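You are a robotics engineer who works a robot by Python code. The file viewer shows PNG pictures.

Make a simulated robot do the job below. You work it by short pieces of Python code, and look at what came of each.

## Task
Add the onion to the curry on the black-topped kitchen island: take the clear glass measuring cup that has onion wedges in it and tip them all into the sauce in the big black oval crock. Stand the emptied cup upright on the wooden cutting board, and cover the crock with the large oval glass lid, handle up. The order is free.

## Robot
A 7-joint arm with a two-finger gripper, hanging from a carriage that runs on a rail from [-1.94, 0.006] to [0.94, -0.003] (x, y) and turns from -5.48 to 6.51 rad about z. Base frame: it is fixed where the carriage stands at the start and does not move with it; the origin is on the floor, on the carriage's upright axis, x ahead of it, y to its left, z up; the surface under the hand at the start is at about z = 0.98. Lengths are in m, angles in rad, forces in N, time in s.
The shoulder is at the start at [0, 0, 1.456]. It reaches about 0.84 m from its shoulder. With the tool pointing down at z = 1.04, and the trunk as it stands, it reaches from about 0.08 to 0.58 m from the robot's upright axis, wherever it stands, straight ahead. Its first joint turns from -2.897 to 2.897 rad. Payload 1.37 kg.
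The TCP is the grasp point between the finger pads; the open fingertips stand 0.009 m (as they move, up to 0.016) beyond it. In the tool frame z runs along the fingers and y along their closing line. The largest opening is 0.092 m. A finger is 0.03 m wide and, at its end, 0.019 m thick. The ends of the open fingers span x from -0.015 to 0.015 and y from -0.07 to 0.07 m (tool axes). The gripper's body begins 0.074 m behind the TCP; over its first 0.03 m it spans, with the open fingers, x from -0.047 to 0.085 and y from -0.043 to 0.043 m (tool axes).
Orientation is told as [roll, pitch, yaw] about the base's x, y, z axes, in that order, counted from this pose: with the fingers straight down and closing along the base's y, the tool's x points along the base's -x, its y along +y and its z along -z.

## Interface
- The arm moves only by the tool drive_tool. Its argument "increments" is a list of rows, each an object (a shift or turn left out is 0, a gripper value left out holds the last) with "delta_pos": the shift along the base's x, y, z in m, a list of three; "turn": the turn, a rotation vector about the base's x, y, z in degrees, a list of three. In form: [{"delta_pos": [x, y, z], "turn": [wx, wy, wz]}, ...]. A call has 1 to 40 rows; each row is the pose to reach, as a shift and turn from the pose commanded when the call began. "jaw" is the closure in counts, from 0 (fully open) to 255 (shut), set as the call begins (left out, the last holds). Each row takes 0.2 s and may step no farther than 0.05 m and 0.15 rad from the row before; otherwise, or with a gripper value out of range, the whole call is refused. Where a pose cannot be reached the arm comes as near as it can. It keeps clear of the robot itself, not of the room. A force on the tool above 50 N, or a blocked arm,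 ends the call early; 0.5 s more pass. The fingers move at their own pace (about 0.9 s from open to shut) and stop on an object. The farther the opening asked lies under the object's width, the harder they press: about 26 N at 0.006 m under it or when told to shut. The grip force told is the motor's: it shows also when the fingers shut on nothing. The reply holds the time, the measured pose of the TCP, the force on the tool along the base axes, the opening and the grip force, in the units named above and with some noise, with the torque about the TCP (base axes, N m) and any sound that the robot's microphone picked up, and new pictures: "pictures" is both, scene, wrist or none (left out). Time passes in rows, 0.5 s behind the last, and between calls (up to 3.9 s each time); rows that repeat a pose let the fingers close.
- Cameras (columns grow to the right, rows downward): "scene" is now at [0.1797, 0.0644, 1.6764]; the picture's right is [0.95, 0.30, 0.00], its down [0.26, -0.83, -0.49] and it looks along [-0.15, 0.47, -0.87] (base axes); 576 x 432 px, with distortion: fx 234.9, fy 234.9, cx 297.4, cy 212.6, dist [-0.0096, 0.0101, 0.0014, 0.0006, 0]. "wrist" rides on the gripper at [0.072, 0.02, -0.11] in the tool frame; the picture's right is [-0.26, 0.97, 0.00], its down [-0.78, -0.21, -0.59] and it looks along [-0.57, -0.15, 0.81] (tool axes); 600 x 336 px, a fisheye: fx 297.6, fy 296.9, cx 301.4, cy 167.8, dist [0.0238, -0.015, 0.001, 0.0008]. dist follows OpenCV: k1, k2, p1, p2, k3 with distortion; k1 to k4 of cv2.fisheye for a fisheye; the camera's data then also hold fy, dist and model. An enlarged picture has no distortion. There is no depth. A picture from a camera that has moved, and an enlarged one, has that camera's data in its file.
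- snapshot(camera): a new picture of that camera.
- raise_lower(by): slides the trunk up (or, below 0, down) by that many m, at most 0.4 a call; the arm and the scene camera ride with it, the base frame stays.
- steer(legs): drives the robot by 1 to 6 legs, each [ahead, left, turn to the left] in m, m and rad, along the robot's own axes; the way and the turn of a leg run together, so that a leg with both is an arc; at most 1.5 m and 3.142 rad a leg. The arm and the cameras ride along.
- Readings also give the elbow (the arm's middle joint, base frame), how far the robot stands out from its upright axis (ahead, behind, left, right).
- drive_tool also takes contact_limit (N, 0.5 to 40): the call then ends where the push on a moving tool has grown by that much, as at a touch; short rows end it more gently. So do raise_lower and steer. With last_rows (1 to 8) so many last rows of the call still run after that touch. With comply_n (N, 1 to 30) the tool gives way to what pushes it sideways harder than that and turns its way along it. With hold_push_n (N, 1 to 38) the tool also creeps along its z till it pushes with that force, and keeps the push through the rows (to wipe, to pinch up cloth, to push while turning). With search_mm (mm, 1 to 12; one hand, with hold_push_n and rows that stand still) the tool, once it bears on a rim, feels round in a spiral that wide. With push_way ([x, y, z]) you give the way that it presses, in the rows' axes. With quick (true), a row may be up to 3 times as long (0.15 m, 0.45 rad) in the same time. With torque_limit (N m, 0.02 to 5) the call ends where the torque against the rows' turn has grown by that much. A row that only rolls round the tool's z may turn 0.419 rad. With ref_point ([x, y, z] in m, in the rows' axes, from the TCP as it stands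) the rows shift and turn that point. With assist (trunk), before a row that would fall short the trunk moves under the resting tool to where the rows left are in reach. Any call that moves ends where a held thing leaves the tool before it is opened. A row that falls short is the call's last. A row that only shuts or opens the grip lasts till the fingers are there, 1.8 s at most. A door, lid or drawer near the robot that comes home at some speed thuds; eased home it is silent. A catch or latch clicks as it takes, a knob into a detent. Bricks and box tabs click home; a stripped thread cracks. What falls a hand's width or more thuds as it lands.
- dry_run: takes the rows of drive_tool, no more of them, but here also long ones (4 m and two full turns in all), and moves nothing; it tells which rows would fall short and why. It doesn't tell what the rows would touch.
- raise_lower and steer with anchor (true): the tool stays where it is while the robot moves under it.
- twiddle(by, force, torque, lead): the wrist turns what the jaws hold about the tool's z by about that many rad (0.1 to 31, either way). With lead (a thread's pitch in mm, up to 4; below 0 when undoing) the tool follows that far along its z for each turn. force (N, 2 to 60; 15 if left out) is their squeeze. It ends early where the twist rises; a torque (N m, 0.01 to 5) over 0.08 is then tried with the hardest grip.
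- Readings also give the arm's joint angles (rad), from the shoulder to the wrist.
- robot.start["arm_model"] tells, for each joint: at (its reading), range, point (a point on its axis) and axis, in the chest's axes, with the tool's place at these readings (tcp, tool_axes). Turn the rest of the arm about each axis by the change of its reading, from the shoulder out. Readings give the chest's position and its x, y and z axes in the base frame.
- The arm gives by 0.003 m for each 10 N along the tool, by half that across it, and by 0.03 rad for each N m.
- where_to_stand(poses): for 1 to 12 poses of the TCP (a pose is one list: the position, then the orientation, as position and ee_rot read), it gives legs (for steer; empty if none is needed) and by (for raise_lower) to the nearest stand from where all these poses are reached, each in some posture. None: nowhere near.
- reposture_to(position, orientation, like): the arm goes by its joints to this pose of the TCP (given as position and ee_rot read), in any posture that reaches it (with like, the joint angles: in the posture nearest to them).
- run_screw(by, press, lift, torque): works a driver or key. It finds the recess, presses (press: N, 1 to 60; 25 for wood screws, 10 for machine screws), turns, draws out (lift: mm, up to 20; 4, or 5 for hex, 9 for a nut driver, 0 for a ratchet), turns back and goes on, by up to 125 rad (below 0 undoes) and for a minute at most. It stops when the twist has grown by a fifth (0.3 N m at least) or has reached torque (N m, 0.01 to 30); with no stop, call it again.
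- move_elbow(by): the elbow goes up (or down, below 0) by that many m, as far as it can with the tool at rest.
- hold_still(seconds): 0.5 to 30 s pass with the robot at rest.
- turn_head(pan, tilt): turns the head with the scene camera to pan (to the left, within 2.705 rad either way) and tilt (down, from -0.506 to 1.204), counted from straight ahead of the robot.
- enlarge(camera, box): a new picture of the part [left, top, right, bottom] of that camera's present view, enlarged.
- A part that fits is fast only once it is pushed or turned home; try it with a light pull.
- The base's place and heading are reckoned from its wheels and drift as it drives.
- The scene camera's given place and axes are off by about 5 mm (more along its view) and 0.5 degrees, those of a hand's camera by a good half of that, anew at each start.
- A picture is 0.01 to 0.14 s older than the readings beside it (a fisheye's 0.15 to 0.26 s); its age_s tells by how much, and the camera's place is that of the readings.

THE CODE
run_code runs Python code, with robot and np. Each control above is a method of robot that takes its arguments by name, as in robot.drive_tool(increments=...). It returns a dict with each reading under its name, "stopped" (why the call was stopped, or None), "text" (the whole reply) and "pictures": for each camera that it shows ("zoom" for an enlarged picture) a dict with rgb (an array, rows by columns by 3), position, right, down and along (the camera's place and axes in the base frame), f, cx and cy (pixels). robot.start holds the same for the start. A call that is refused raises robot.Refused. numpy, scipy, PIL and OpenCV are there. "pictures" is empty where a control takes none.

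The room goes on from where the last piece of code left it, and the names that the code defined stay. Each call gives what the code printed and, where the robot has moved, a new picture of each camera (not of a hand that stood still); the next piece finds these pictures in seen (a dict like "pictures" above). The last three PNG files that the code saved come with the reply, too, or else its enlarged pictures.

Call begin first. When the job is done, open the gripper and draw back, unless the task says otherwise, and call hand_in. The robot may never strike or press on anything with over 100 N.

Request:
begin()

```text
The code runs in /workdir/runs/start0.
clock: 0.0
position: [-0.0995, 0.3532, 1.1503]
ee_rot: [-0.001, 0.0, -0.001]
ft_force: [-0.4, 0.1, -0.3]
moment: [-0.01, -0.02, 0.0]
width: 0.0917
grip_force: 0.0
joint angles: [-2.012, -0.489, 1.6, 0.899, 0.0, -2.011, 2.012]
elbow: [-0.0347, 0.0736, 1.2801]
trunk travel left (down, up): [-0.575, 0.085]
robot x, y, heading: [-0.0013, 0.0021, 0.003]
stands out: [0.305, 0.202, 0.423, 0.146]
chest position: [0.0006, -0.0002, 1.4568]
chest axes: [[1.0, 0.0, 0.0], [0.0, 1.0, 0.0], [0.0, 0.0, 1.0]]
head pan, tilt: [1.876, 1.059]
at 0 s; pictures: scene, wrist
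```

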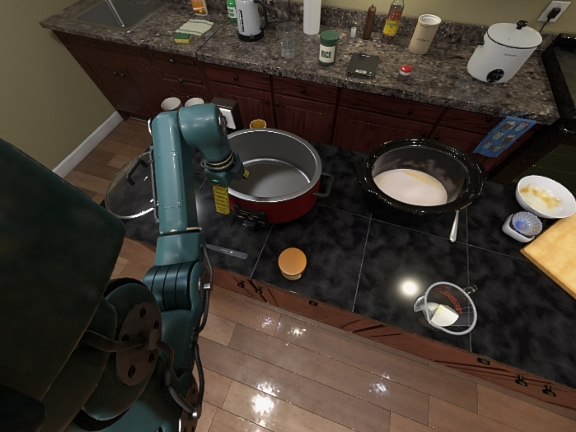

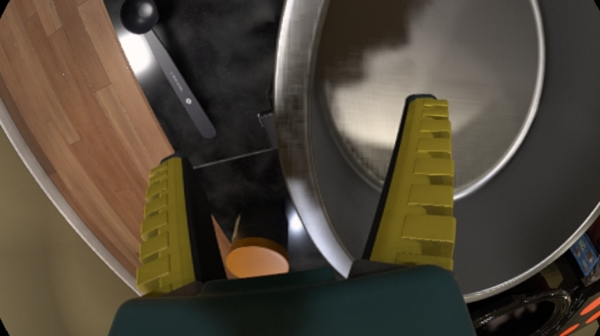

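```python
print({k:(v if k!='pictures' else None) for k,v in robot.start.items() if k!='text'})
from PIL import Image
for k,v in robot.start['pictures']['scene'].items():
    if k!='rgb': print(k,v)
r=robot.enlarge(camera='scene',box=[380,240,540,360])
r=robot.enlarge(camera='scene',box=[340,110,576,290])
r=robot.enlarge(camera='scene',box=[70,110,270,260])
```

```text
{'stopped': None, 'clock': 0.0, 'position': [-0.0995, 0.3532, 1.1503], 'ee_rot': [-0.001, 0.0, -0.001], 'ft_force': [-0.4, 0.1, -0.3], 'moment': [-0.01, -0.02, 0.0], 'width': 0.0917, 'grip_force': 0.0, 'joint angles': [-2.012, -0.489, 1.6, 0.899, 0.0, -2.011, 2.012], 'elbow': [-0.0347, 0.0736, 1.2801], 'trunk travel left (down, up)': [-0.575, 0.085], 'robot x, y, heading': [-0.0013, 0.0021, 0.003], 'stands out': [0.305, 0.202, 0.423, 0.146], 'chest position': [0.0006, -0.0002, 1.4568], 'chest axes': [[1.0, 0.0, 0.0], [0.0, 1.0, 0.0], [0.0, 0.0, 1.0]], 'head pan, tilt': [1.876, 1.059], 'pictures': None, 'arm_model': {'at': [-2.01254, -0.48834, 1.60064, 0.8985, 0.00017, -2.0101, 2.01236], 'range': [[-2.86234, 2.86234], [-1.15192, 2.16421], [-0.45379, 1.65806], [0.03491, 2.56563], [-2.86234, 2.86234], [-2.00713, 2.00713], [-3.00197, 3.00197]], 'point': [[0.0, 0.0, 0.0983], [0.0, 0.0, 0.0], [0.0313, -0.0661, -0.1376], [-0.0351, 0.0743, -0.1752], [-0.0776, 0.164, -0.1672], [-0.0996, 0.3518, -0.0829], [-0.0996, 0.3519, -0.1529]], 'axis': [[0.0, 0.0, -1.0], [0.904, 0.4275, 0.0], [0.904, 0.4275, 0.0], [0.904, 0.4275, 0.0], [-0.3868, 0.8179, 0.4259], [0.904, 0.4276, -0.0001], [-0.0004, 0.0006, -1.0]], 'slides': [False, False, False, False, False, False, False], 'tcp': [-0.0997, 0.3519, -0.3059], 'tool_axes': [[-1.0, -0.0002, 0.0004], [-0.0002, 1.0, 0.0006], [-0.0004, 0.0006, -1.0]]}}
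position [0.1797 0.0644 1.6764]
right [0.9538 0.3006 0.    ]
down [ 0.2622 -0.8319 -0.4891]
along [-0.147   0.4665 -0.8722]
f 234.9
cx 297.4
cy 212.6
fy 234.9
dist [-0.0096  0.0101  0.0014  0.0006  0.    ]
model radial
age_s 0.021
at 0 s; pictures: 002_zoom.png, 003_zoom.png, 004_zoom.png
```

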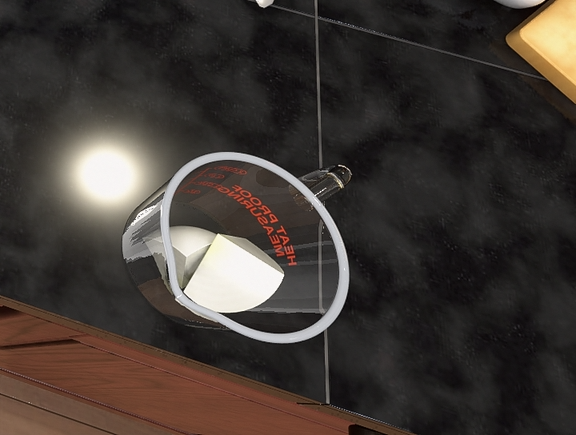

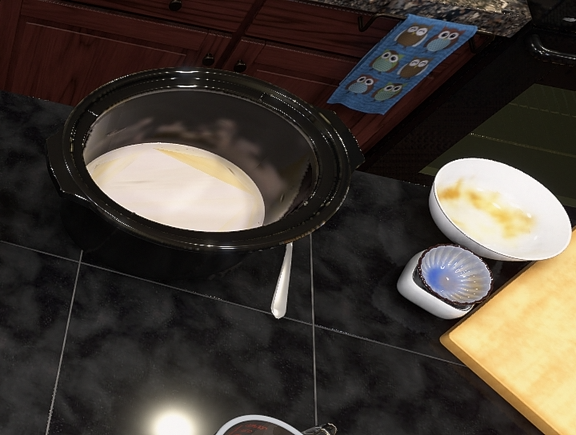

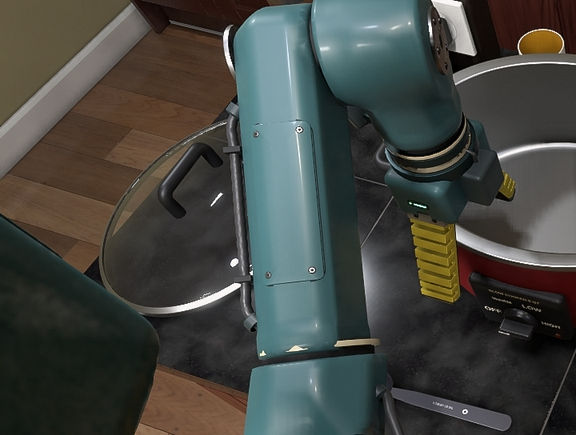

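```python
import cv2, pickle
from scipy.spatial.transform import Rotation as Rot
np.set_printoptions(precision=4,suppress=True)
def ray(p,u,v):
    K=np.array([[p['f'],0,p['cx']],[0,p.get('fy',p['f']),p['cy']],[0,0,1.]])
    pt=np.array([[[u,v]]],float)
    if 'dist' in p and p.get('model')=='radial':
        x,y=cv2.undistortPoints(pt,K,np.array(p['dist'],float))[0,0]
    elif 'dist' in p and p.get('model') is not None and 'fish' in str(p.get('model')):
        x,y=cv2.fisheye.undistortPoints(pt,K,np.array(p['dist'],float))[0,0]
    else:
        x,y=(u-p['cx'])/p['f'],(v-p['cy'])/p.get('fy',p['f'])
    d=x*np.array(p['right'])+y*np.array(p['down'])+np.array(p['along'])
    return np.array(p['position'],float),d/np.linalg.norm(d)
def onz(p,u,v,z):
    o,d=ray(p,u,v); return o+d*(z-o[2])/d[2]
def proj(p,P):
    P=np.atleast_2d(np.array(P,float))-np.array(p['position'])
    X=np.stack([P@np.array(p['right']),P@np.array(p['down']),P@np.array(p['along'])],1)
    K=np.array([[p['f'],0,p['cx']],[0,p.get('fy',p['f']),p['cy']],[0,0,1.]])
    if 'dist' in p and p.get('model')=='radial':
        return cv2.projectPoints(X,np.zeros(3),np.zeros(3),K,np.array(p['dist'],float))[0][:,0]
    if 'dist' in p and 'fish' in str(p.get('model')):
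        r=np.hypot(X[:,0],X[:,1]); th=np.arctan2(r,X[:,2]); k=p['dist']
        td=th*(1+k[0]*th**2+k[1]*th**4+k[2]*th**6+k[3]*th**8)
        return np.stack([K[0,0]*td*X[:,0]/r+K[0,2],K[1,1]*td*X[:,1]/r+K[1,2]],1)
    return np.stack([K[0,0]*X[:,0]/X[:,2]+K[0,2],K[1,1]*X[:,1]/X[:,2]+K[1,2]],1)
def tri(obs):
    A=np.zeros((3,3));b=np.zeros(3);rs=[]
    for p,u,v in obs:
        o,d=ray(p,u,v);M=np.eye(3)-np.outer(d,d);A+=M;b+=M@o;rs.append((o,M))
    X=np.linalg.solve(A,b);return X,[round(float(np.linalg.norm(M@(X-o))),4) for o,M in rs]
S0=robot.start['pictures']['scene'];W0=robot.start['pictures']['wrist']
print({k:v for k,v in W0.items() if k!='rgb'})
def save(p,name,s=2):
    im=Image.fromarray(np.asarray(p['rgb']).astype(np.uint8)); im=im.resize((int(im.width*s),int(im.height*s)),Image.LANCZOS); im.save(name)
r=robot.turn_head(pan=1.0,tilt=0.9); S1=r['pictures']['scene']; print(r['text'])
r=robot.turn_head(pan=2.4,tilt=0.9); S2=r['pictures']['scene']
r=robot.turn_head(pan=1.4,tilt=0.95); S3=r['pictures']['scene']
save(S1,'a.png');save(S2,'b.png');save(S3,'c.png')
```

```text
{'position': array([-0.1698,  0.3697,  1.2593]), 'right': array([0.2612, 0.9652, 0.0011]), 'down': array([ 0.78  , -0.2117,  0.589 ]), 'along': array([ 0.5687, -0.153 , -0.8082]), 'f': 297.6, 'cx': 301.4, 'cy': 167.8, 'fy': 296.9, 'dist': array([ 0.0238, -0.015 ,  0.001 ,  0.0008]), 'model': 'fisheye', 'age_s': 0.177}
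clock: 1.6
position: [-0.0995, 0.3532, 1.1503]
ee_rot: [-0.001, 0.0, -0.001]
ft_force: [0.3, 0.2, 0.1]
moment: [-0.01, 0.01, -0.02]
width: 0.0917
grip_force: 0.1
joint angles: [-2.012, -0.489, 1.6, 0.899, 0.0, -2.011, 2.012]
elbow: [-0.0347, 0.0736, 1.2801]
trunk travel left (down, up): [-0.575, 0.085]
robot x, y, heading: [-0.0013, 0.0021, 0.003]
stands out: [0.339, 0.202, 0.423, 0.146]
chest position: [0.0006, -0.0002, 1.4568]
chest axes: [[1.0, 0.0, 0.0], [0.0, 1.0, 0.0], [0.0, 0.0, 1.0]]
head pan, tilt: [1.0, 0.902]
at 5 s; pictures: scene, wrist, a.png, b.png, c.png
```

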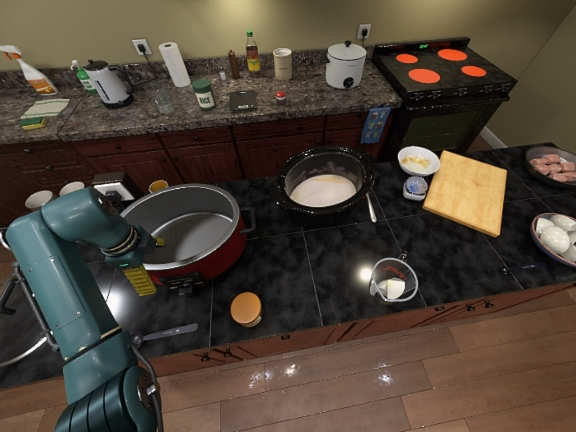

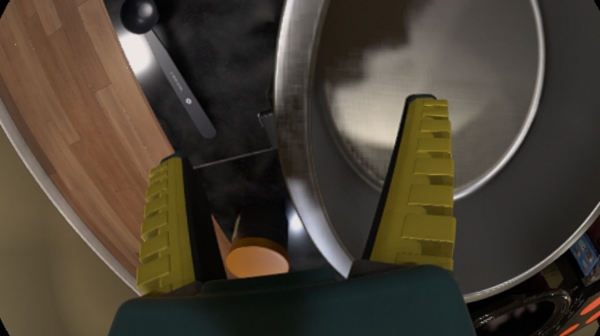

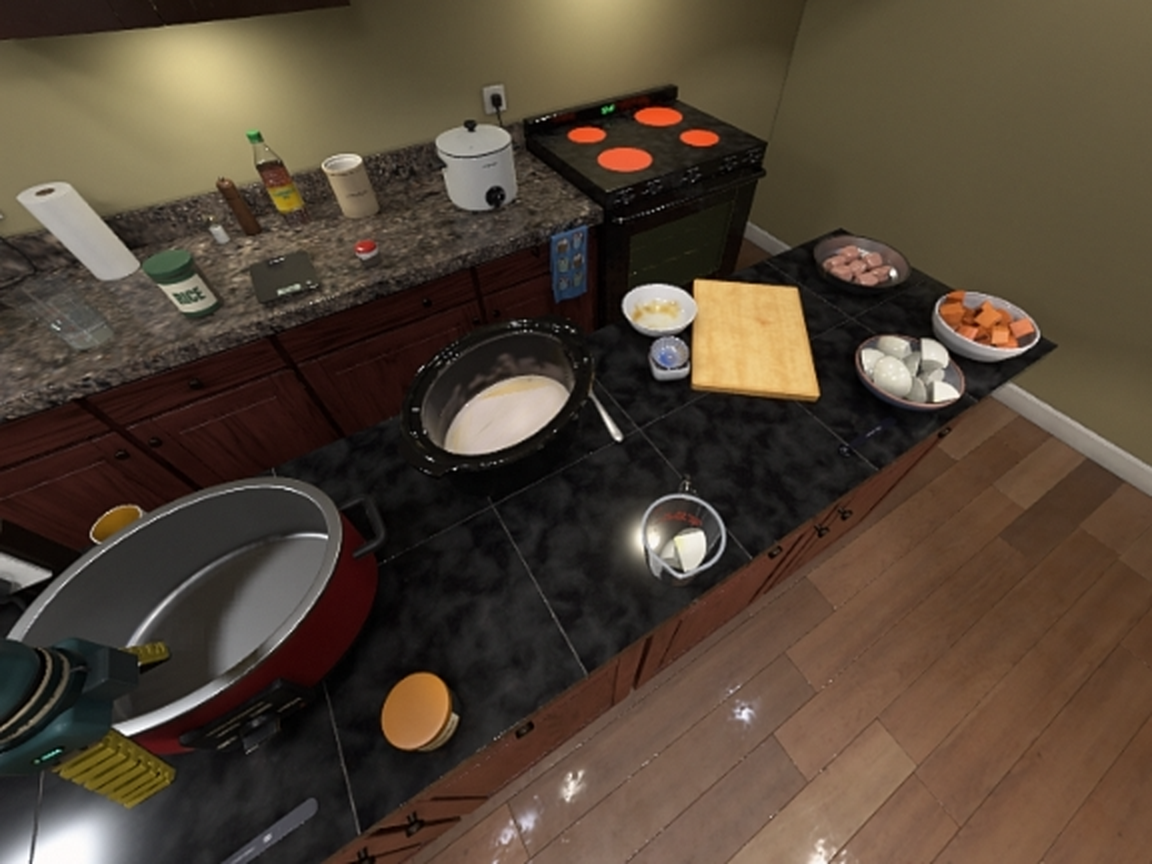

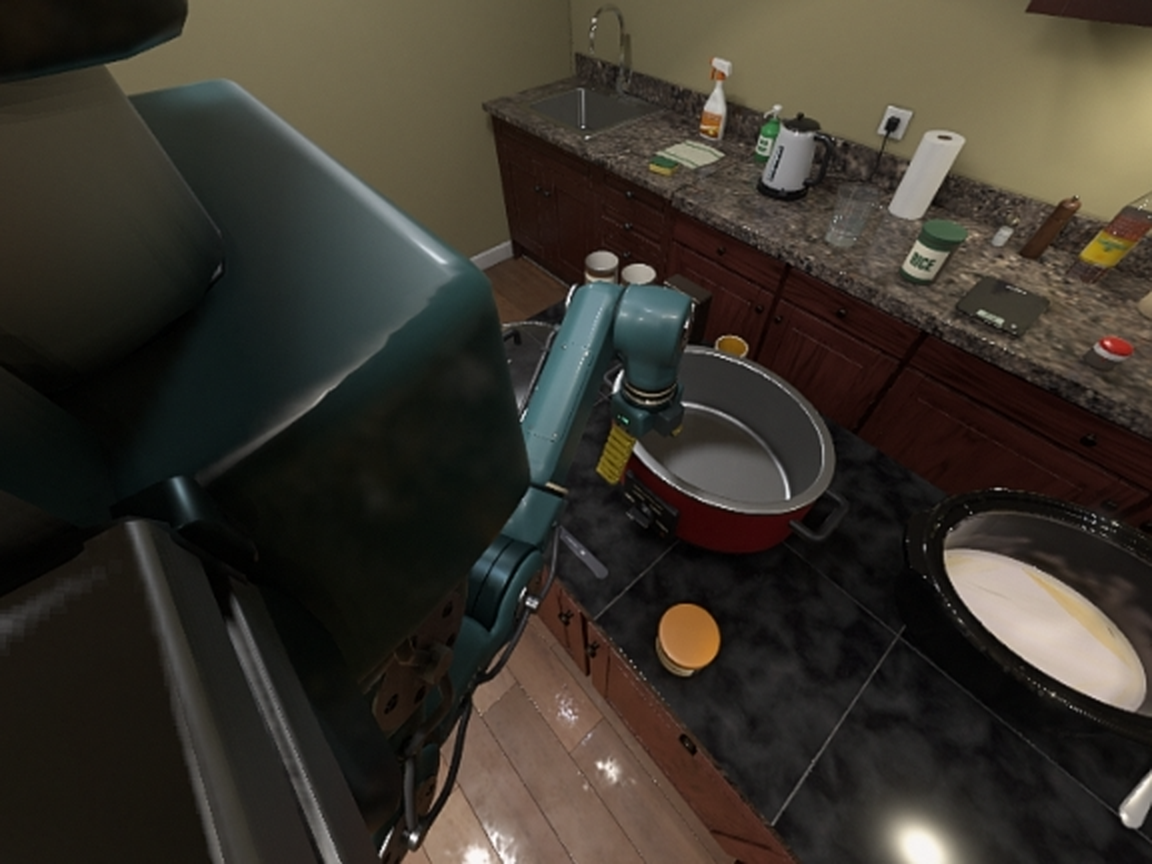

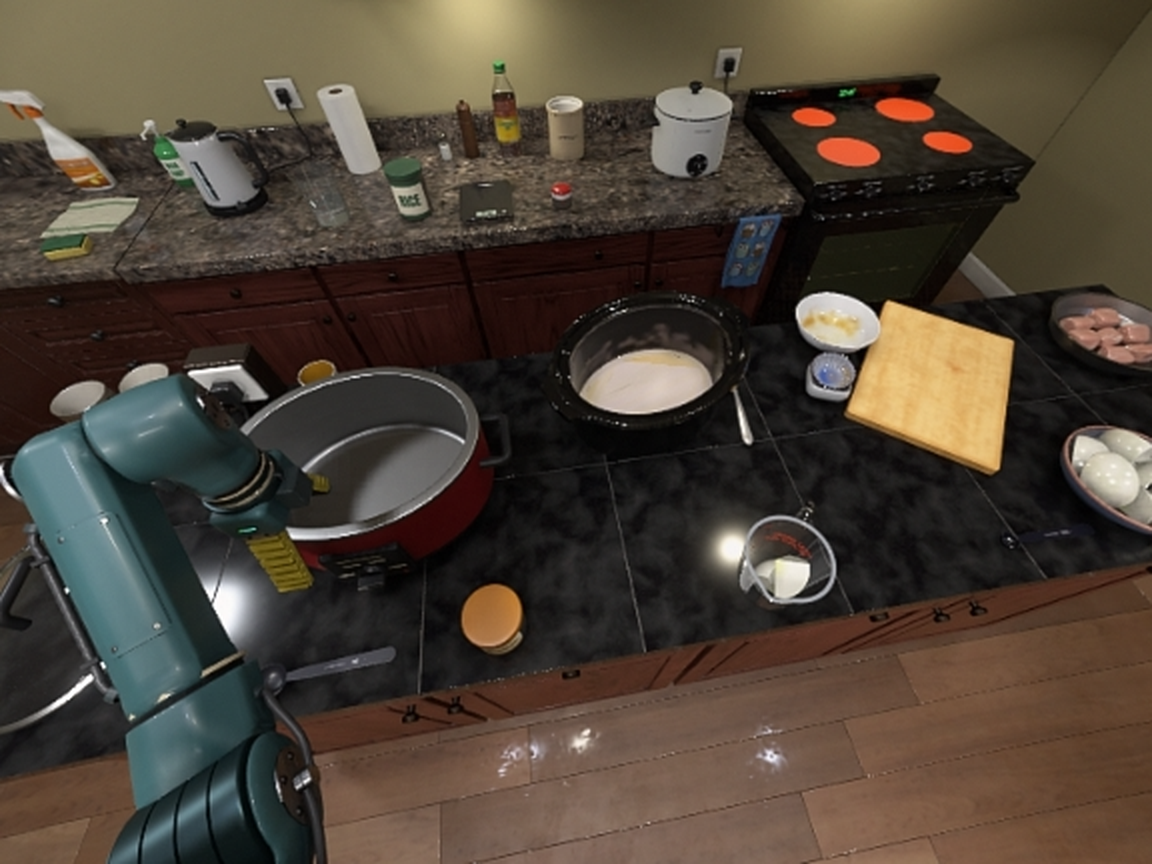

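```python
def zoom(box,cam='scene'):
    return robot.enlarge(camera=cam,box=[int(b) for b in box])['pictures']['zoom']
Zcup_a=zoom([346,240,442,312]); Zcrock_a=zoom([260,125,400,230])
print({k:v for k,v in Zcup_a.items() if k!='rgb'})
print(tri([(S0,354,311),(S3,323,325)]), tri([(S0,469,351),(S3,427,305)]))
for n,(u,v) in dict(t1=(323,325),t2=(427,305),t3=(209,345),t4=(303,231),cup=(394,280),crock=(325,180),board=(465,190)).items():
    print(n,onz(S3,u,v,0.9),onz(S3,u,v,0.98))
def st(r):
    print('pos',r['position'],'rot',r['ee_rot'],'F',r['ft_force'],'M',r['moment'],'w',r['width'],'g',r['grip_force'],'stop',r['stopped'])
    print('  q',r['joint angles'],'elbow',r['elbow'],'rob',r['robot x, y, heading'],'trunk',r['trunk travel left (down, up)'], 't',r['clock'])
r=robot.drive_tool(increments=[{'delta_pos':[0,0,0.025*i]} for i in range(1,5)]); st(r)
print(r.keys())
save(Zcup_a,'a.png');save(Zcrock_a,'b.png')
```

```text
{'position': array([0.2128, 0.0737, 1.6843]), 'right': array([ 0.9852, -0.1714,  0.    ]), 'down': array([-0.1394, -0.8011, -0.5821]), 'along': array([ 0.0998,  0.5735, -0.8131]), 'f': 1406.6, 'cx': -290.8, 'cy': -161.7, 'age_s': 0.042}
(array([0.2985, 0.1803, 1.0145]), [0.0013, 0.0013]) (array([0.7365, 0.2203, 0.757 ]), [0.0006, 0.0006])
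t1 [0.3137 0.1971 0.9   ] [0.3034 0.1845 0.98  ]
t2 [0.6559 0.1973 0.9   ] [0.6107 0.1847 0.98  ]
t3 [-0.0279  0.2019  0.9   ] [-0.0033  0.1889  0.98  ]
t4 [0.3154 0.5365 0.9   ] [0.305  0.4893 0.98  ]
cup [0.585  0.2924 0.9   ] [0.547  0.2701 0.98  ]
crock [0.4645 0.7856 0.9   ] [0.4388 0.713  0.98  ]
board [1.0599 0.6219 0.9   ] [0.9735 0.566  0.98  ]
pos [-0.0987, 0.3534, 1.1591] rot [0.004, 0.002, -0.003] F [0.1, -0.1, 0.2] M [0.05, 0.02, 0.0] w 0.0917 g 0.1 stop None
  q [-2.011, -0.487, 1.604, 0.901, 0.0, -2.014, 2.009] elbow [-0.035, 0.0749, 1.288] rob [-0.0013, 0.0021, 0.003] trunk [-0.575, 0.085] t 5.8
dict_keys(['stopped', 'text', 'clock', 'position', 'ee_rot', 'ft_force', 'moment', 'width', 'grip_force', 'joint angles', 'elbow', 'out of reach, approached as far as the arm can', "joints allow a turn about the tool's z of", 'trunk travel left (down, up)', 'robot x, y, heading', 'stands out', 'chest position', 'chest axes', 'head pan, tilt', 'pictures'])
at 6 s; pictures: scene, wrist, a.png, b.png
```

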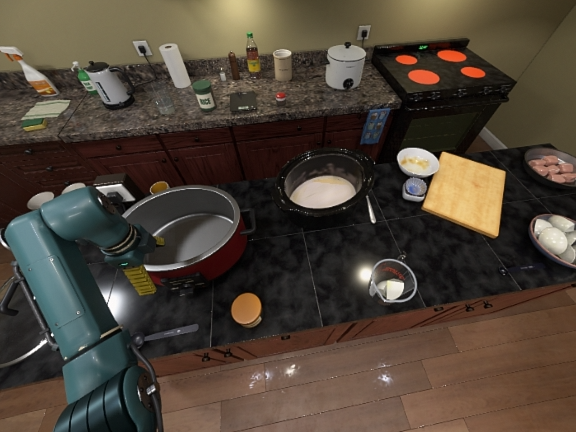

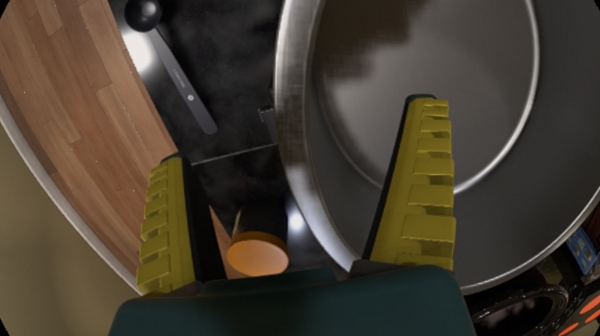

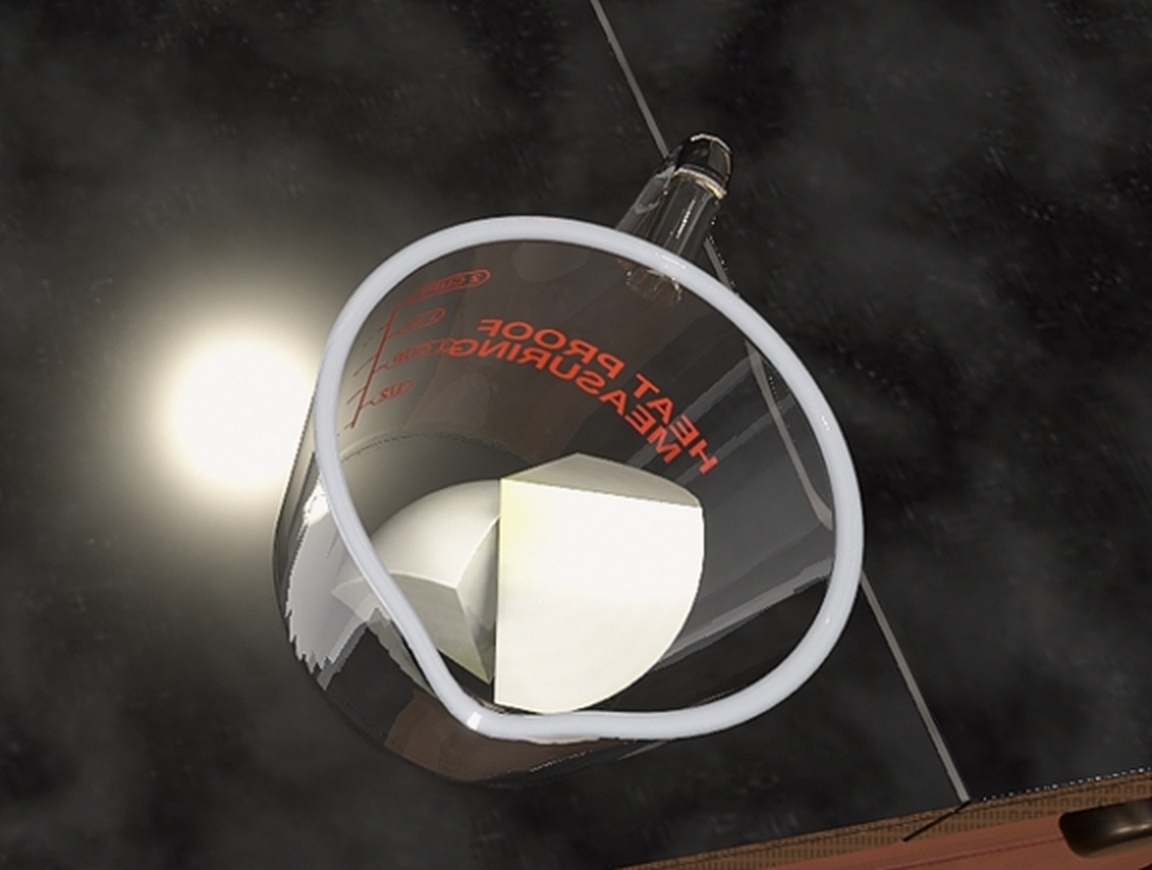

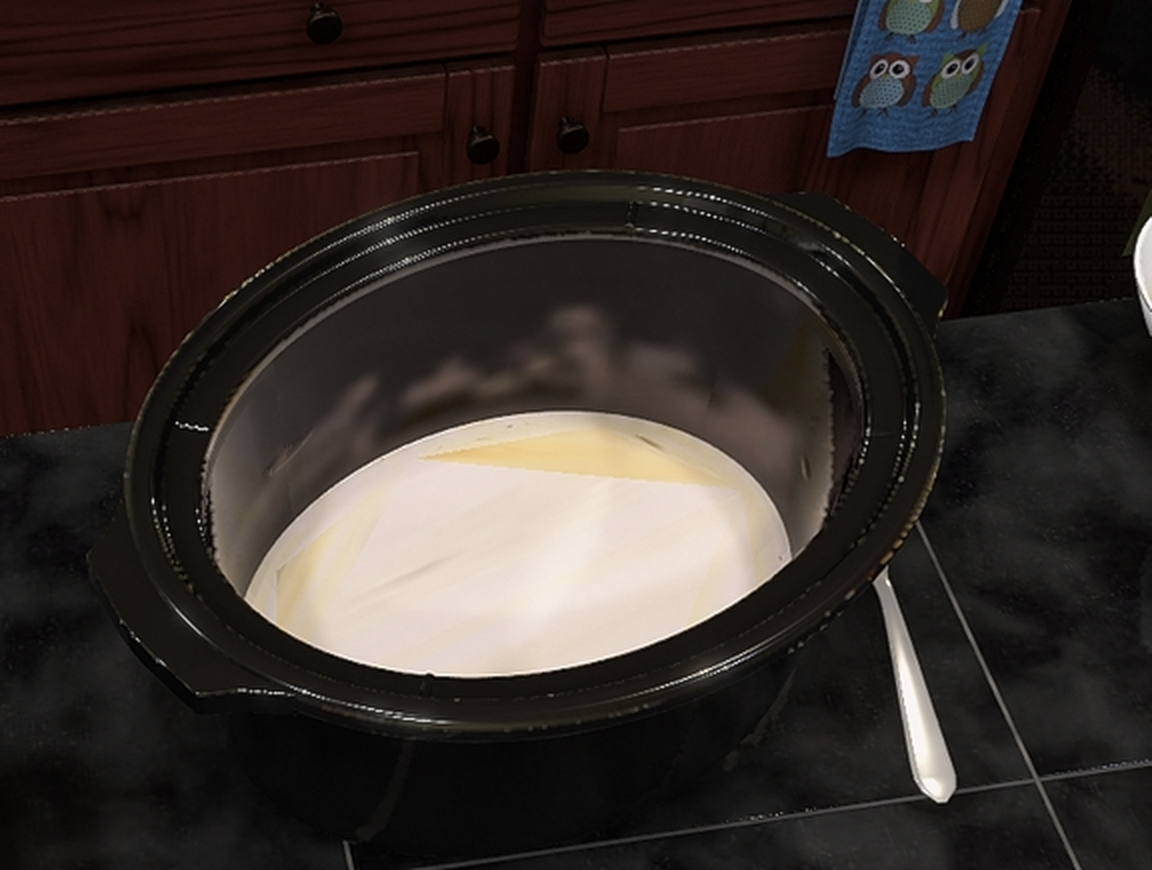

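```python
print(r['text'])
AM=robot.start['arm_model']
q0=np.array(AM['at']);PT=np.array(AM['point']);AX=np.array(AM['axis']);AX/=np.linalg.norm(AX,axis=1)[:,None];RG=np.array(AM['range'])
def fk(q,full=False):
    R=np.eye(3);t=np.zeros(3);pts=[];axs=[]
    for i in range(7):
        pts.append(R@PT[i]+t);axs.append(R@AX[i])
        Ri=Rot.from_rotvec(AX[i]*(q[i]-q0[i])).as_matrix()
        t=t+R@(PT[i]-Ri@PT[i]);R=R@Ri
    p=R@np.array(AM['tcp'])+t;Rt=R@np.array(AM['tool_axes']).T
    return (p,Rt,np.array(pts),np.array(axs)) if full else (p,Rt)
print(fk(np.zeros(7),True))
print(fk(r['joint angles']))
```

```text
clock: 5.8
position: [-0.0987, 0.3534, 1.1591]
ee_rot: [0.004, 0.002, -0.003]
ft_force: [0.1, -0.1, 0.2]
moment: [0.05, 0.02, 0.0]
width: 0.0917
grip_force: 0.1
joint angles: [-2.011, -0.487, 1.604, 0.901, 0.0, -2.014, 2.009]
elbow: [-0.035, 0.0749, 1.288]
out of reach, approached as far as the arm can: row 1 (row 1: joint 3, 6 at its end (1 is at the shoulder); short by 0.014 m and 0.0 rad)
joints allow a turn about the tool's z of: [0.873, -4.887]
trunk travel left (down, up): [-0.575, 0.085]
robot x, y, heading: [-0.0013, 0.0021, 0.003]
stands out: [0.323, 0.201, 0.423, 0.146]
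chest position: [0.0004, -0.0006, 1.4626]
chest axes: [[1.0, 0.0, 0.0], [0.0, 1.0, 0.0], [0.0, 0.0, 1.0]]
head pan, tilt: [1.398, 0.949]
(array([-0.0001, -0.0605, -0.826 ]), array([[-1.,  0.,  0.],
       [ 0.,  1.,  0.],
       [-0.,  0., -1.]]), array([[ 0.    ,  0.    ,  0.0983],
       [ 0.    ,  0.    ,  0.    ],
       [-0.    , -0.    , -0.1558],
       [ 0.035 , -0.    , -0.3117],
       [-0.    ,  0.    , -0.405 ],
       [-0.0001, -0.0604, -0.603 ],
       [-0.    , -0.0604, -0.673 ]]), array([[ 0.,  0., -1.],
       [-0., -1.,  0.],
       [-0., -1., -0.],
       [-0., -1., -0.],
       [-0.,  0., -1.],
       [ 0., -1., -0.],
       [ 0.,  0., -1.]]))
(array([-0.0993,  0.3524, -0.3033]), array([[-1.    , -0.0019, -0.0017],
       [-0.002 ,  1.    ,  0.0037],
       [ 0.0017,  0.0037, -1.    ]]))
at 6 s; pictures: none, as the robot has not moved
```

```python
r=robot.raise_lower(by=0.075); st(r)
r=robot.steer(legs=[[-0.55,0,0]]); st(r)
r=robot.turn_head(pan=1.57,tilt=1.0); S4=r['pictures']['scene']; save(S4,'a.png')
```

```text
pos [-0.0991, 0.3531, 1.234] rot [0.002, 0.002, -0.003] F [0.4, 0.0, -0.4] M [-0.01, 0.01, 0.02] w 0.0917 g 0.1 stop None
  q [-2.011, -0.489, 1.611, 0.89, 0.0, -2.009, 2.011] elbow [-0.0354, 0.076, 1.3646] rob [-0.0013, 0.0021, 0.003] trunk [-0.656, 0.004] t 7.2
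pos [-0.6515, 0.3554, 1.2337] rot [0.003, 0.0, -0.015] F [-0.1, -0.6, 0.1] M [0.01, -0.03, -0.02] w 0.0917 g 0.1 stop None
  q [-2.011, -0.489, 1.613, 0.89, 0.0, -2.012, 2.011] elbow [-0.5897, 0.0761, 1.3624] rob [-0.5584, 0.0033, -0.015] trunk [-0.656, 0.004] t 10.4
at 12 s; pictures: scene, wrist, a.png
```

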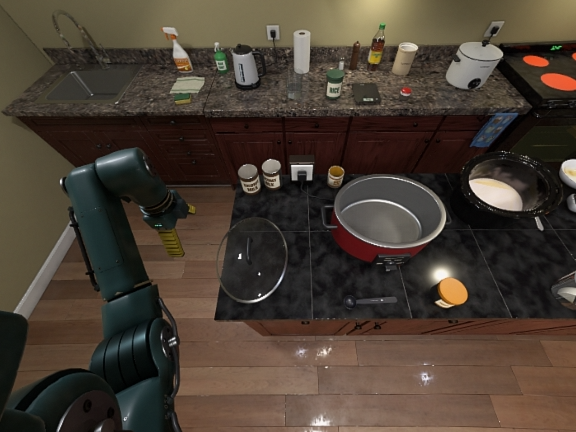

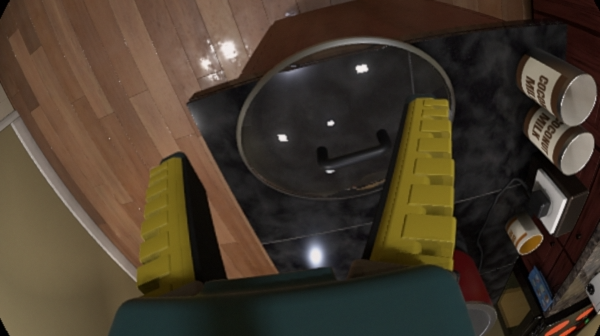

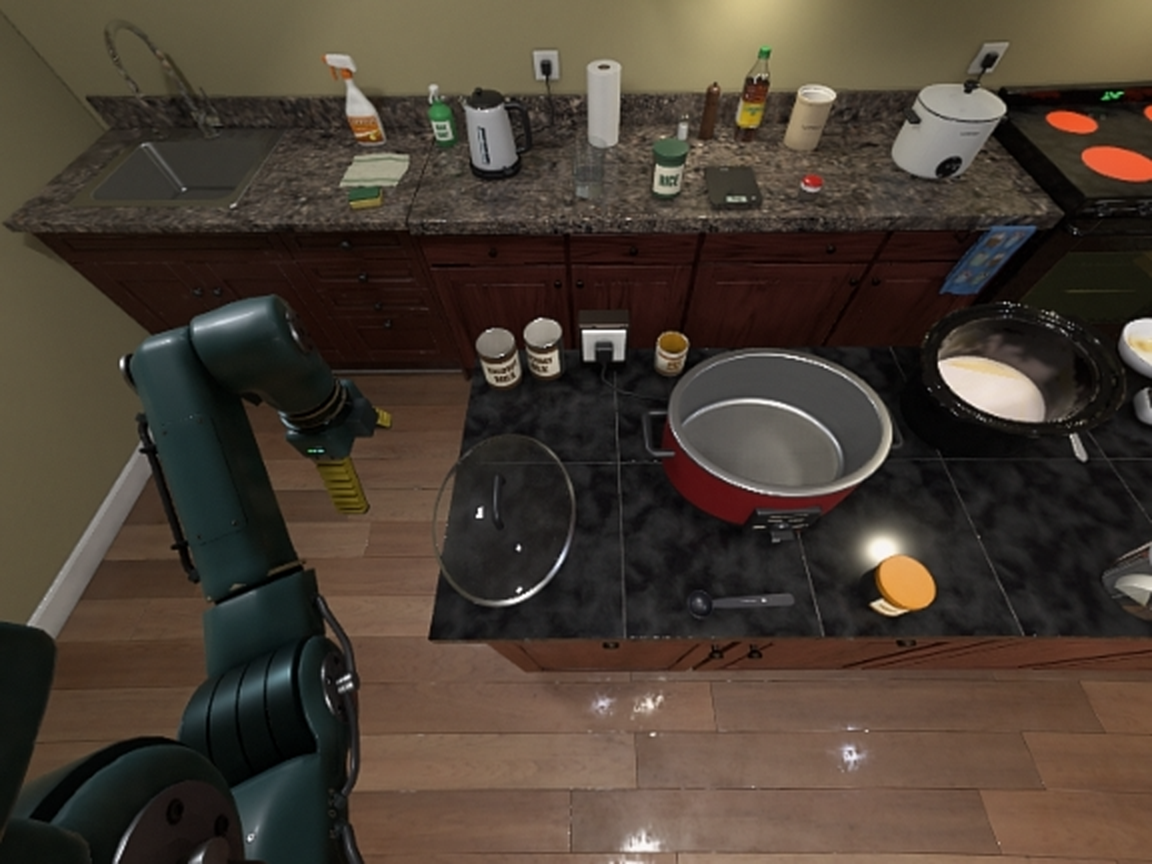

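```python
Wlid_a=seen['wrist']
Zlid_a=zoom([190,210,318,306]); Zcrock_b=zoom([440,135,576,237]); Zlid_w=zoom([220,20,480,210],'wrist')
print(S4['position'])
print(tri([(S4,412,318),(S3,209,346)]), tri([(S4,511.5,318),(S3,323,325.5)]), tri([(S4,472,229),(S3,303,231)]))
for n,(u,v) in dict(c=(214,320),t0=(312.5,319),t1=(412,318),t2=(511.5,318),t3=(472,229),t4=(309,231),back=(235,180)).items():
    print(n,onz(S4,u,v,0.98))
save(Zlid_a,'a.png');save(Zcrock_b,'b.png');save(Zlid_w,'c.png')
```

```text
[-0.3557  0.0703  1.7623]
(array([-0.0026,  0.1849,  0.982 ]), [0.0013, 0.0013]) (array([0.3031, 0.1823, 0.9793]), [0.0011, 0.0011]) (array([0.3038, 0.4845, 0.99  ]), [0.001, 0.001])
c [-0.6097  0.1865  0.98  ]
t0 [-0.3078  0.1852  0.98  ]
t1 [-0.0018  0.1838  0.98  ]
t2 [0.3024 0.1811 0.98  ]
t3 [0.3129 0.4911 0.98  ]
t4 [-0.306   0.4906  0.98  ]
back [-0.618   0.7466  0.98  ]
at 12 s; pictures: a.png, b.png, c.png
```

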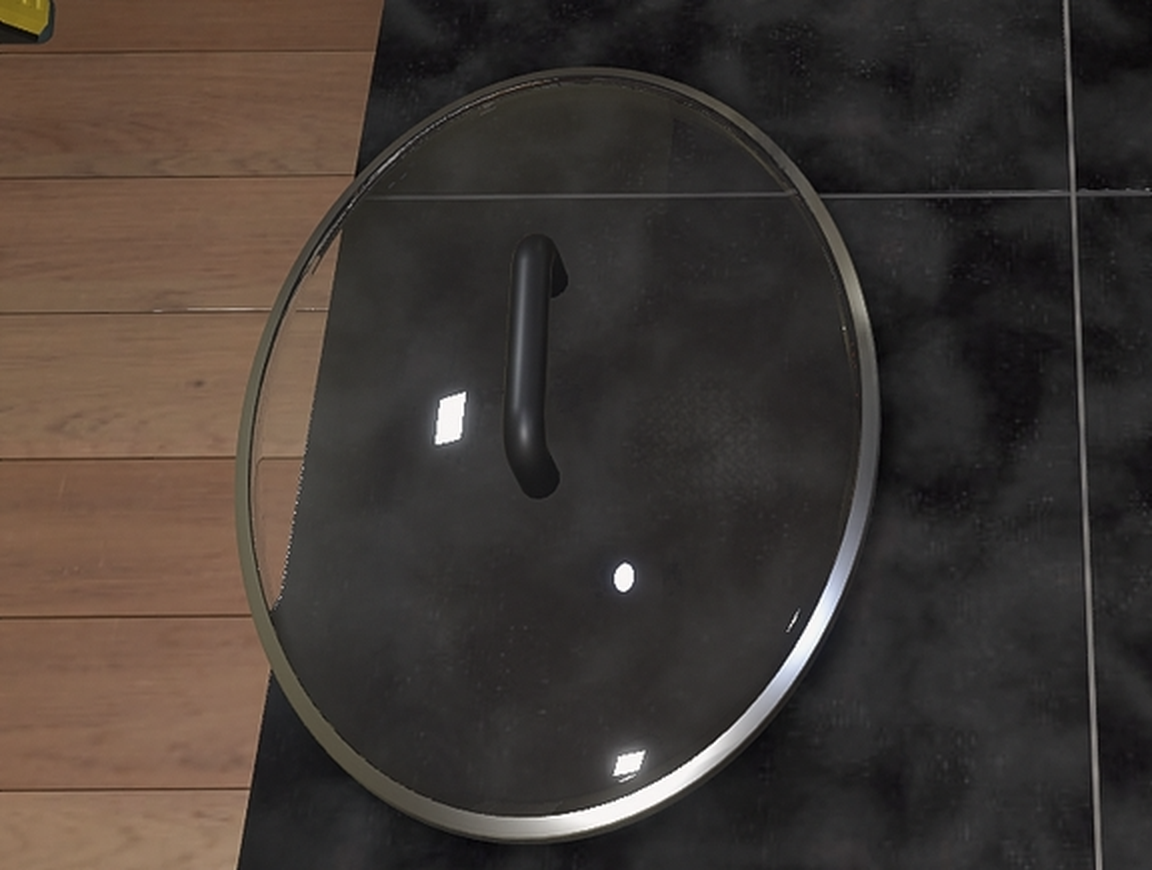

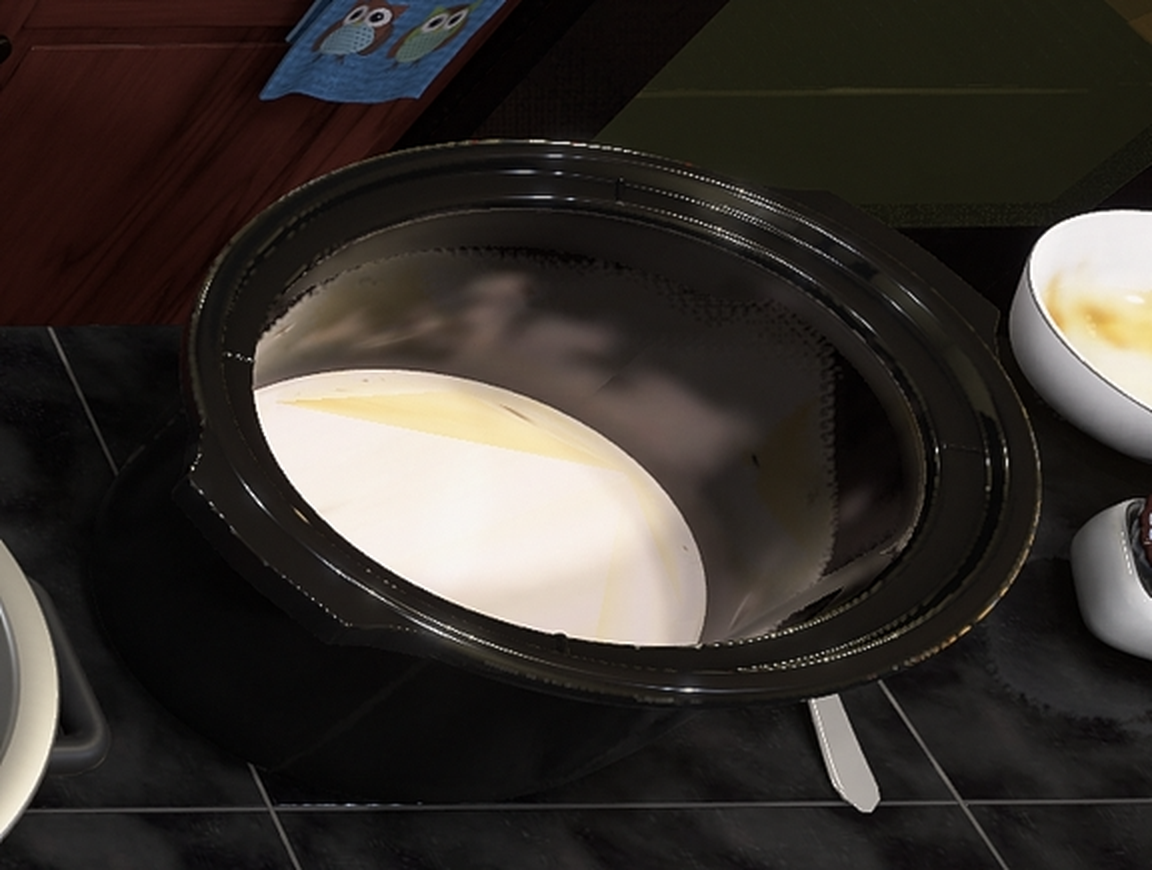

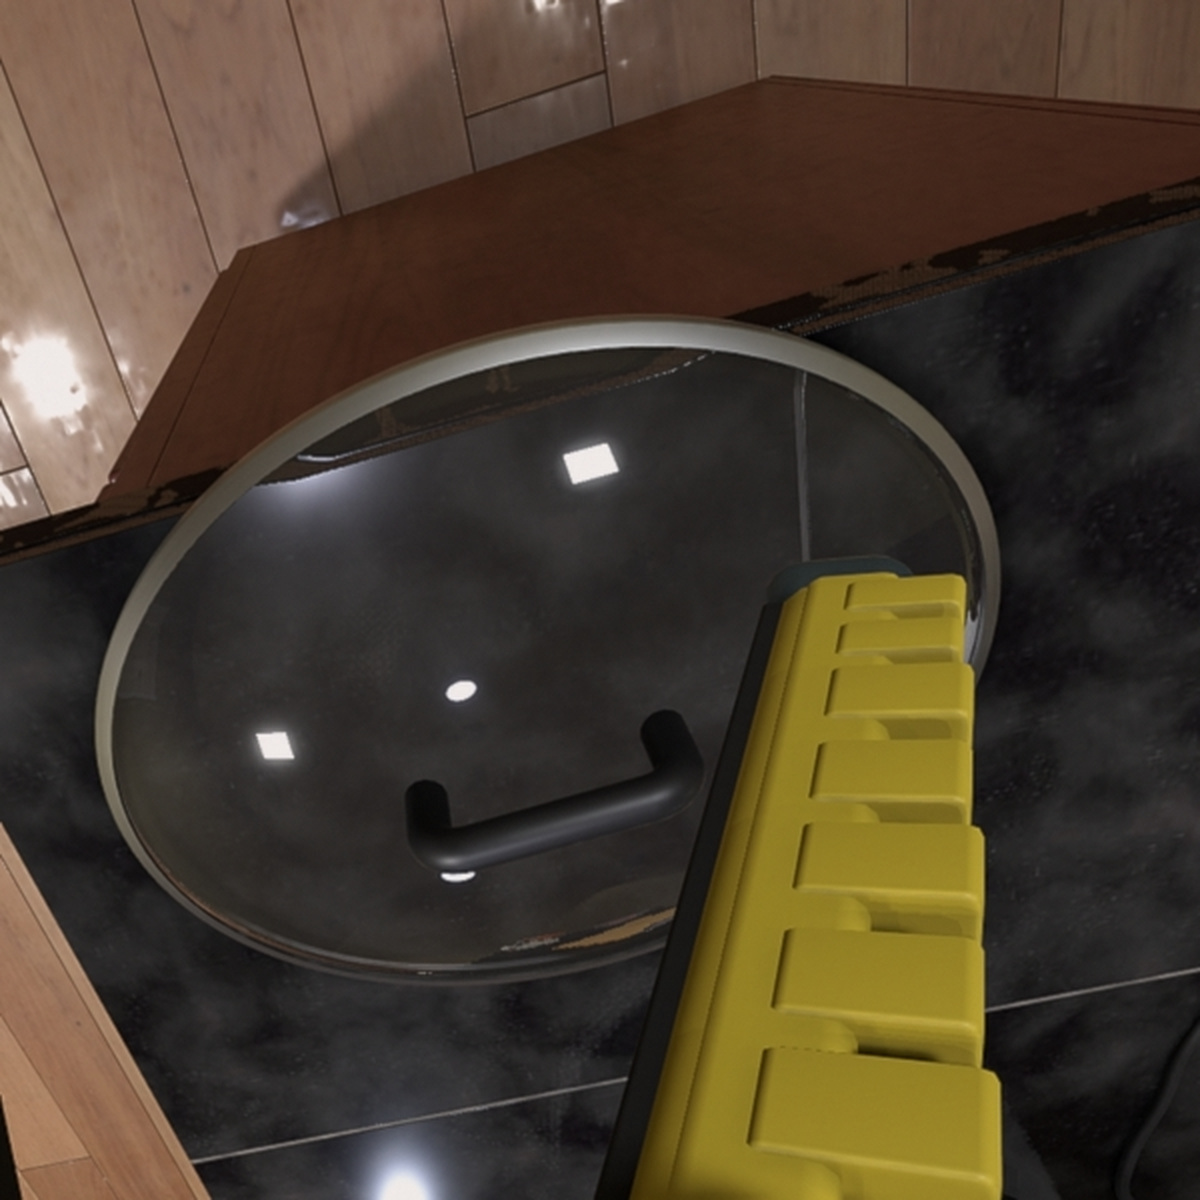

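```python
def T(*o): 
    return tri([(p,u/2,v/2) for p,u,v in o])
for n,a,b in [('earL1',(195,712),(335,645)),('earL2',(88,560),(175,490)),('earR1',(828,195),(830,192)),('earR2',(948,295),(998,312)),('notch',(430,676),(561,635)),('seam',(632,205),(620,180)),('seamL',(205,428),(250,358)),('seamR',(870,435),(945,447)),('sauce',(420,458),(280,401)),('spoon',(942,802),(866,812))]:
    print(n,T((Zcrock_a,*a),(Zcrock_b,*b)))
print('lid handle', T((Zlid_a,540,480),(Zlid_w,426,797)),T((Zlid_a,548,275),(Zlid_w,662,728)),T((Zlid_a,524,425),(Zlid_w,455,852)),T((Zlid_a,532,255),(Zlid_w,680,790)))
def ell(P):
    P=np.array(P)[:,:2]; (cx,cy),(a,b),an=cv2.fitEllipse((P*1000).astype(np.float32)); return np.round([cx/1000,cy/1000,a/2000,b/2000,an],4)
la=[(590,66),(700,95),(800,170),(860,290),(880,410),(860,560),(790,700),(680,800),(535,843),(400,808),(290,700),(236,490),(262,330),(355,175),(470,92)]
lw=[(640,315),(800,336),(930,410),(1000,570),(400,362),(250,452),(140,580),(95,730),(130,855),(250,950),(450,985),(620,965)]
for z in (0.98,0.985,0.99,1.0):
    print(z,ell([onz(Zlid_a,u/2,v/2,z) for u,v in la]),ell([onz(Zlid_w,u/2,v/2,z) for u,v in lw]))
```

```text
earL1 (array([0.2429, 0.4836, 1.1204]), [0.0002, 0.0002])
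earL2 (array([0.2123, 0.5614, 1.1192]), [0.0014, 0.0014])
earR1 (array([0.5577, 0.7125, 1.128 ]), [0.0016, 0.0016])
earR2 (array([0.5842, 0.6381, 1.1312]), [0.0014, 0.0014])
notch (array([0.3297, 0.485 , 1.1218]), [0.0006, 0.0006])
seam (array([0.4716, 0.7238, 1.1254]), [0.0017, 0.0017])
seamL (array([0.2666, 0.6246, 1.122 ]), [0.0017, 0.0017])
seamR (array([0.528 , 0.5718, 1.1245]), [0.0011, 0.0011])
sauce (array([0.3742, 0.6906, 1.0155]), [0.001, 0.001])
spoon (array([0.5608, 0.4775, 0.9884]), [0.0003, 0.0003])
lid handle (array([-0.5109,  0.3485,  1.0187]), [0.0045, 0.0045]) (array([-0.5153,  0.4302,  1.019 ]), [0.0056, 0.0056]) (array([-0.5111,  0.3557,  1.054 ]), [0.0044, 0.0044]) (array([-0.5142,  0.4254,  1.0517]), [0.0028, 0.0028])
0.98 [-0.5113  0.3945  0.1259  0.1613  4.551 ] [-0.5131  0.385   0.1289  0.1625  3.4431]
0.985 [-0.5103  0.3924  0.1251  0.1603  4.551 ] [-0.5159  0.3849  0.1271  0.1603  3.4431]
0.99 [-0.5093  0.3903  0.1242  0.1592  4.551 ] [-0.5188  0.3847  0.1253  0.158   3.4431]
1.0 [-0.5073  0.3862  0.1226  0.1572  4.551 ] [-0.5245  0.3845  0.1218  0.1536  3.4431]
at 12 s; pictures: none, as the robot has not moved
```

```python
r=robot.steer(legs=[[0.70,0,0.015]]); st(r)
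r=robot.turn_head(pan=1.57,tilt=1.1); S5=r['pictures']['scene']
def zoom_at(p,P,hw,cam='scene',asp=0.75):
    u,v=proj(p,P)[0]; H,W=p['rgb'].shape[:2]
    hh=hw*asp
    u=min(max(u,hw),W-hw); v=min(max(v,hh),H-hh)
    return zoom([u-hw,v-hh,u+hw,v+hh],cam)
Zcup_b=zoom_at(S5,[0.52,0.26,1.04],48); Zcrock_c=zoom_at(S5,[0.4,0.6,1.11],72)
save(Zcup_b,'a.png');save(Zcrock_c,'b.png')
```

```text
pos [0.0531, 0.3505, 1.2357] rot [0.004, 0.003, 0.022] F [-0.5, 0.5, 0.0] M [0.01, 0.0, -0.04] w 0.0917 g 0.0 stop None
  q [-2.011, -0.489, 1.614, 0.892, 0.0, -2.012, 2.011] elbow [0.1225, 0.0743, 1.363] rob [0.1633, -0.0033, 0.022] trunk [-0.656, 0.004] t 15.5
at 17 s; pictures: scene, wrist, a.png, b.png
```

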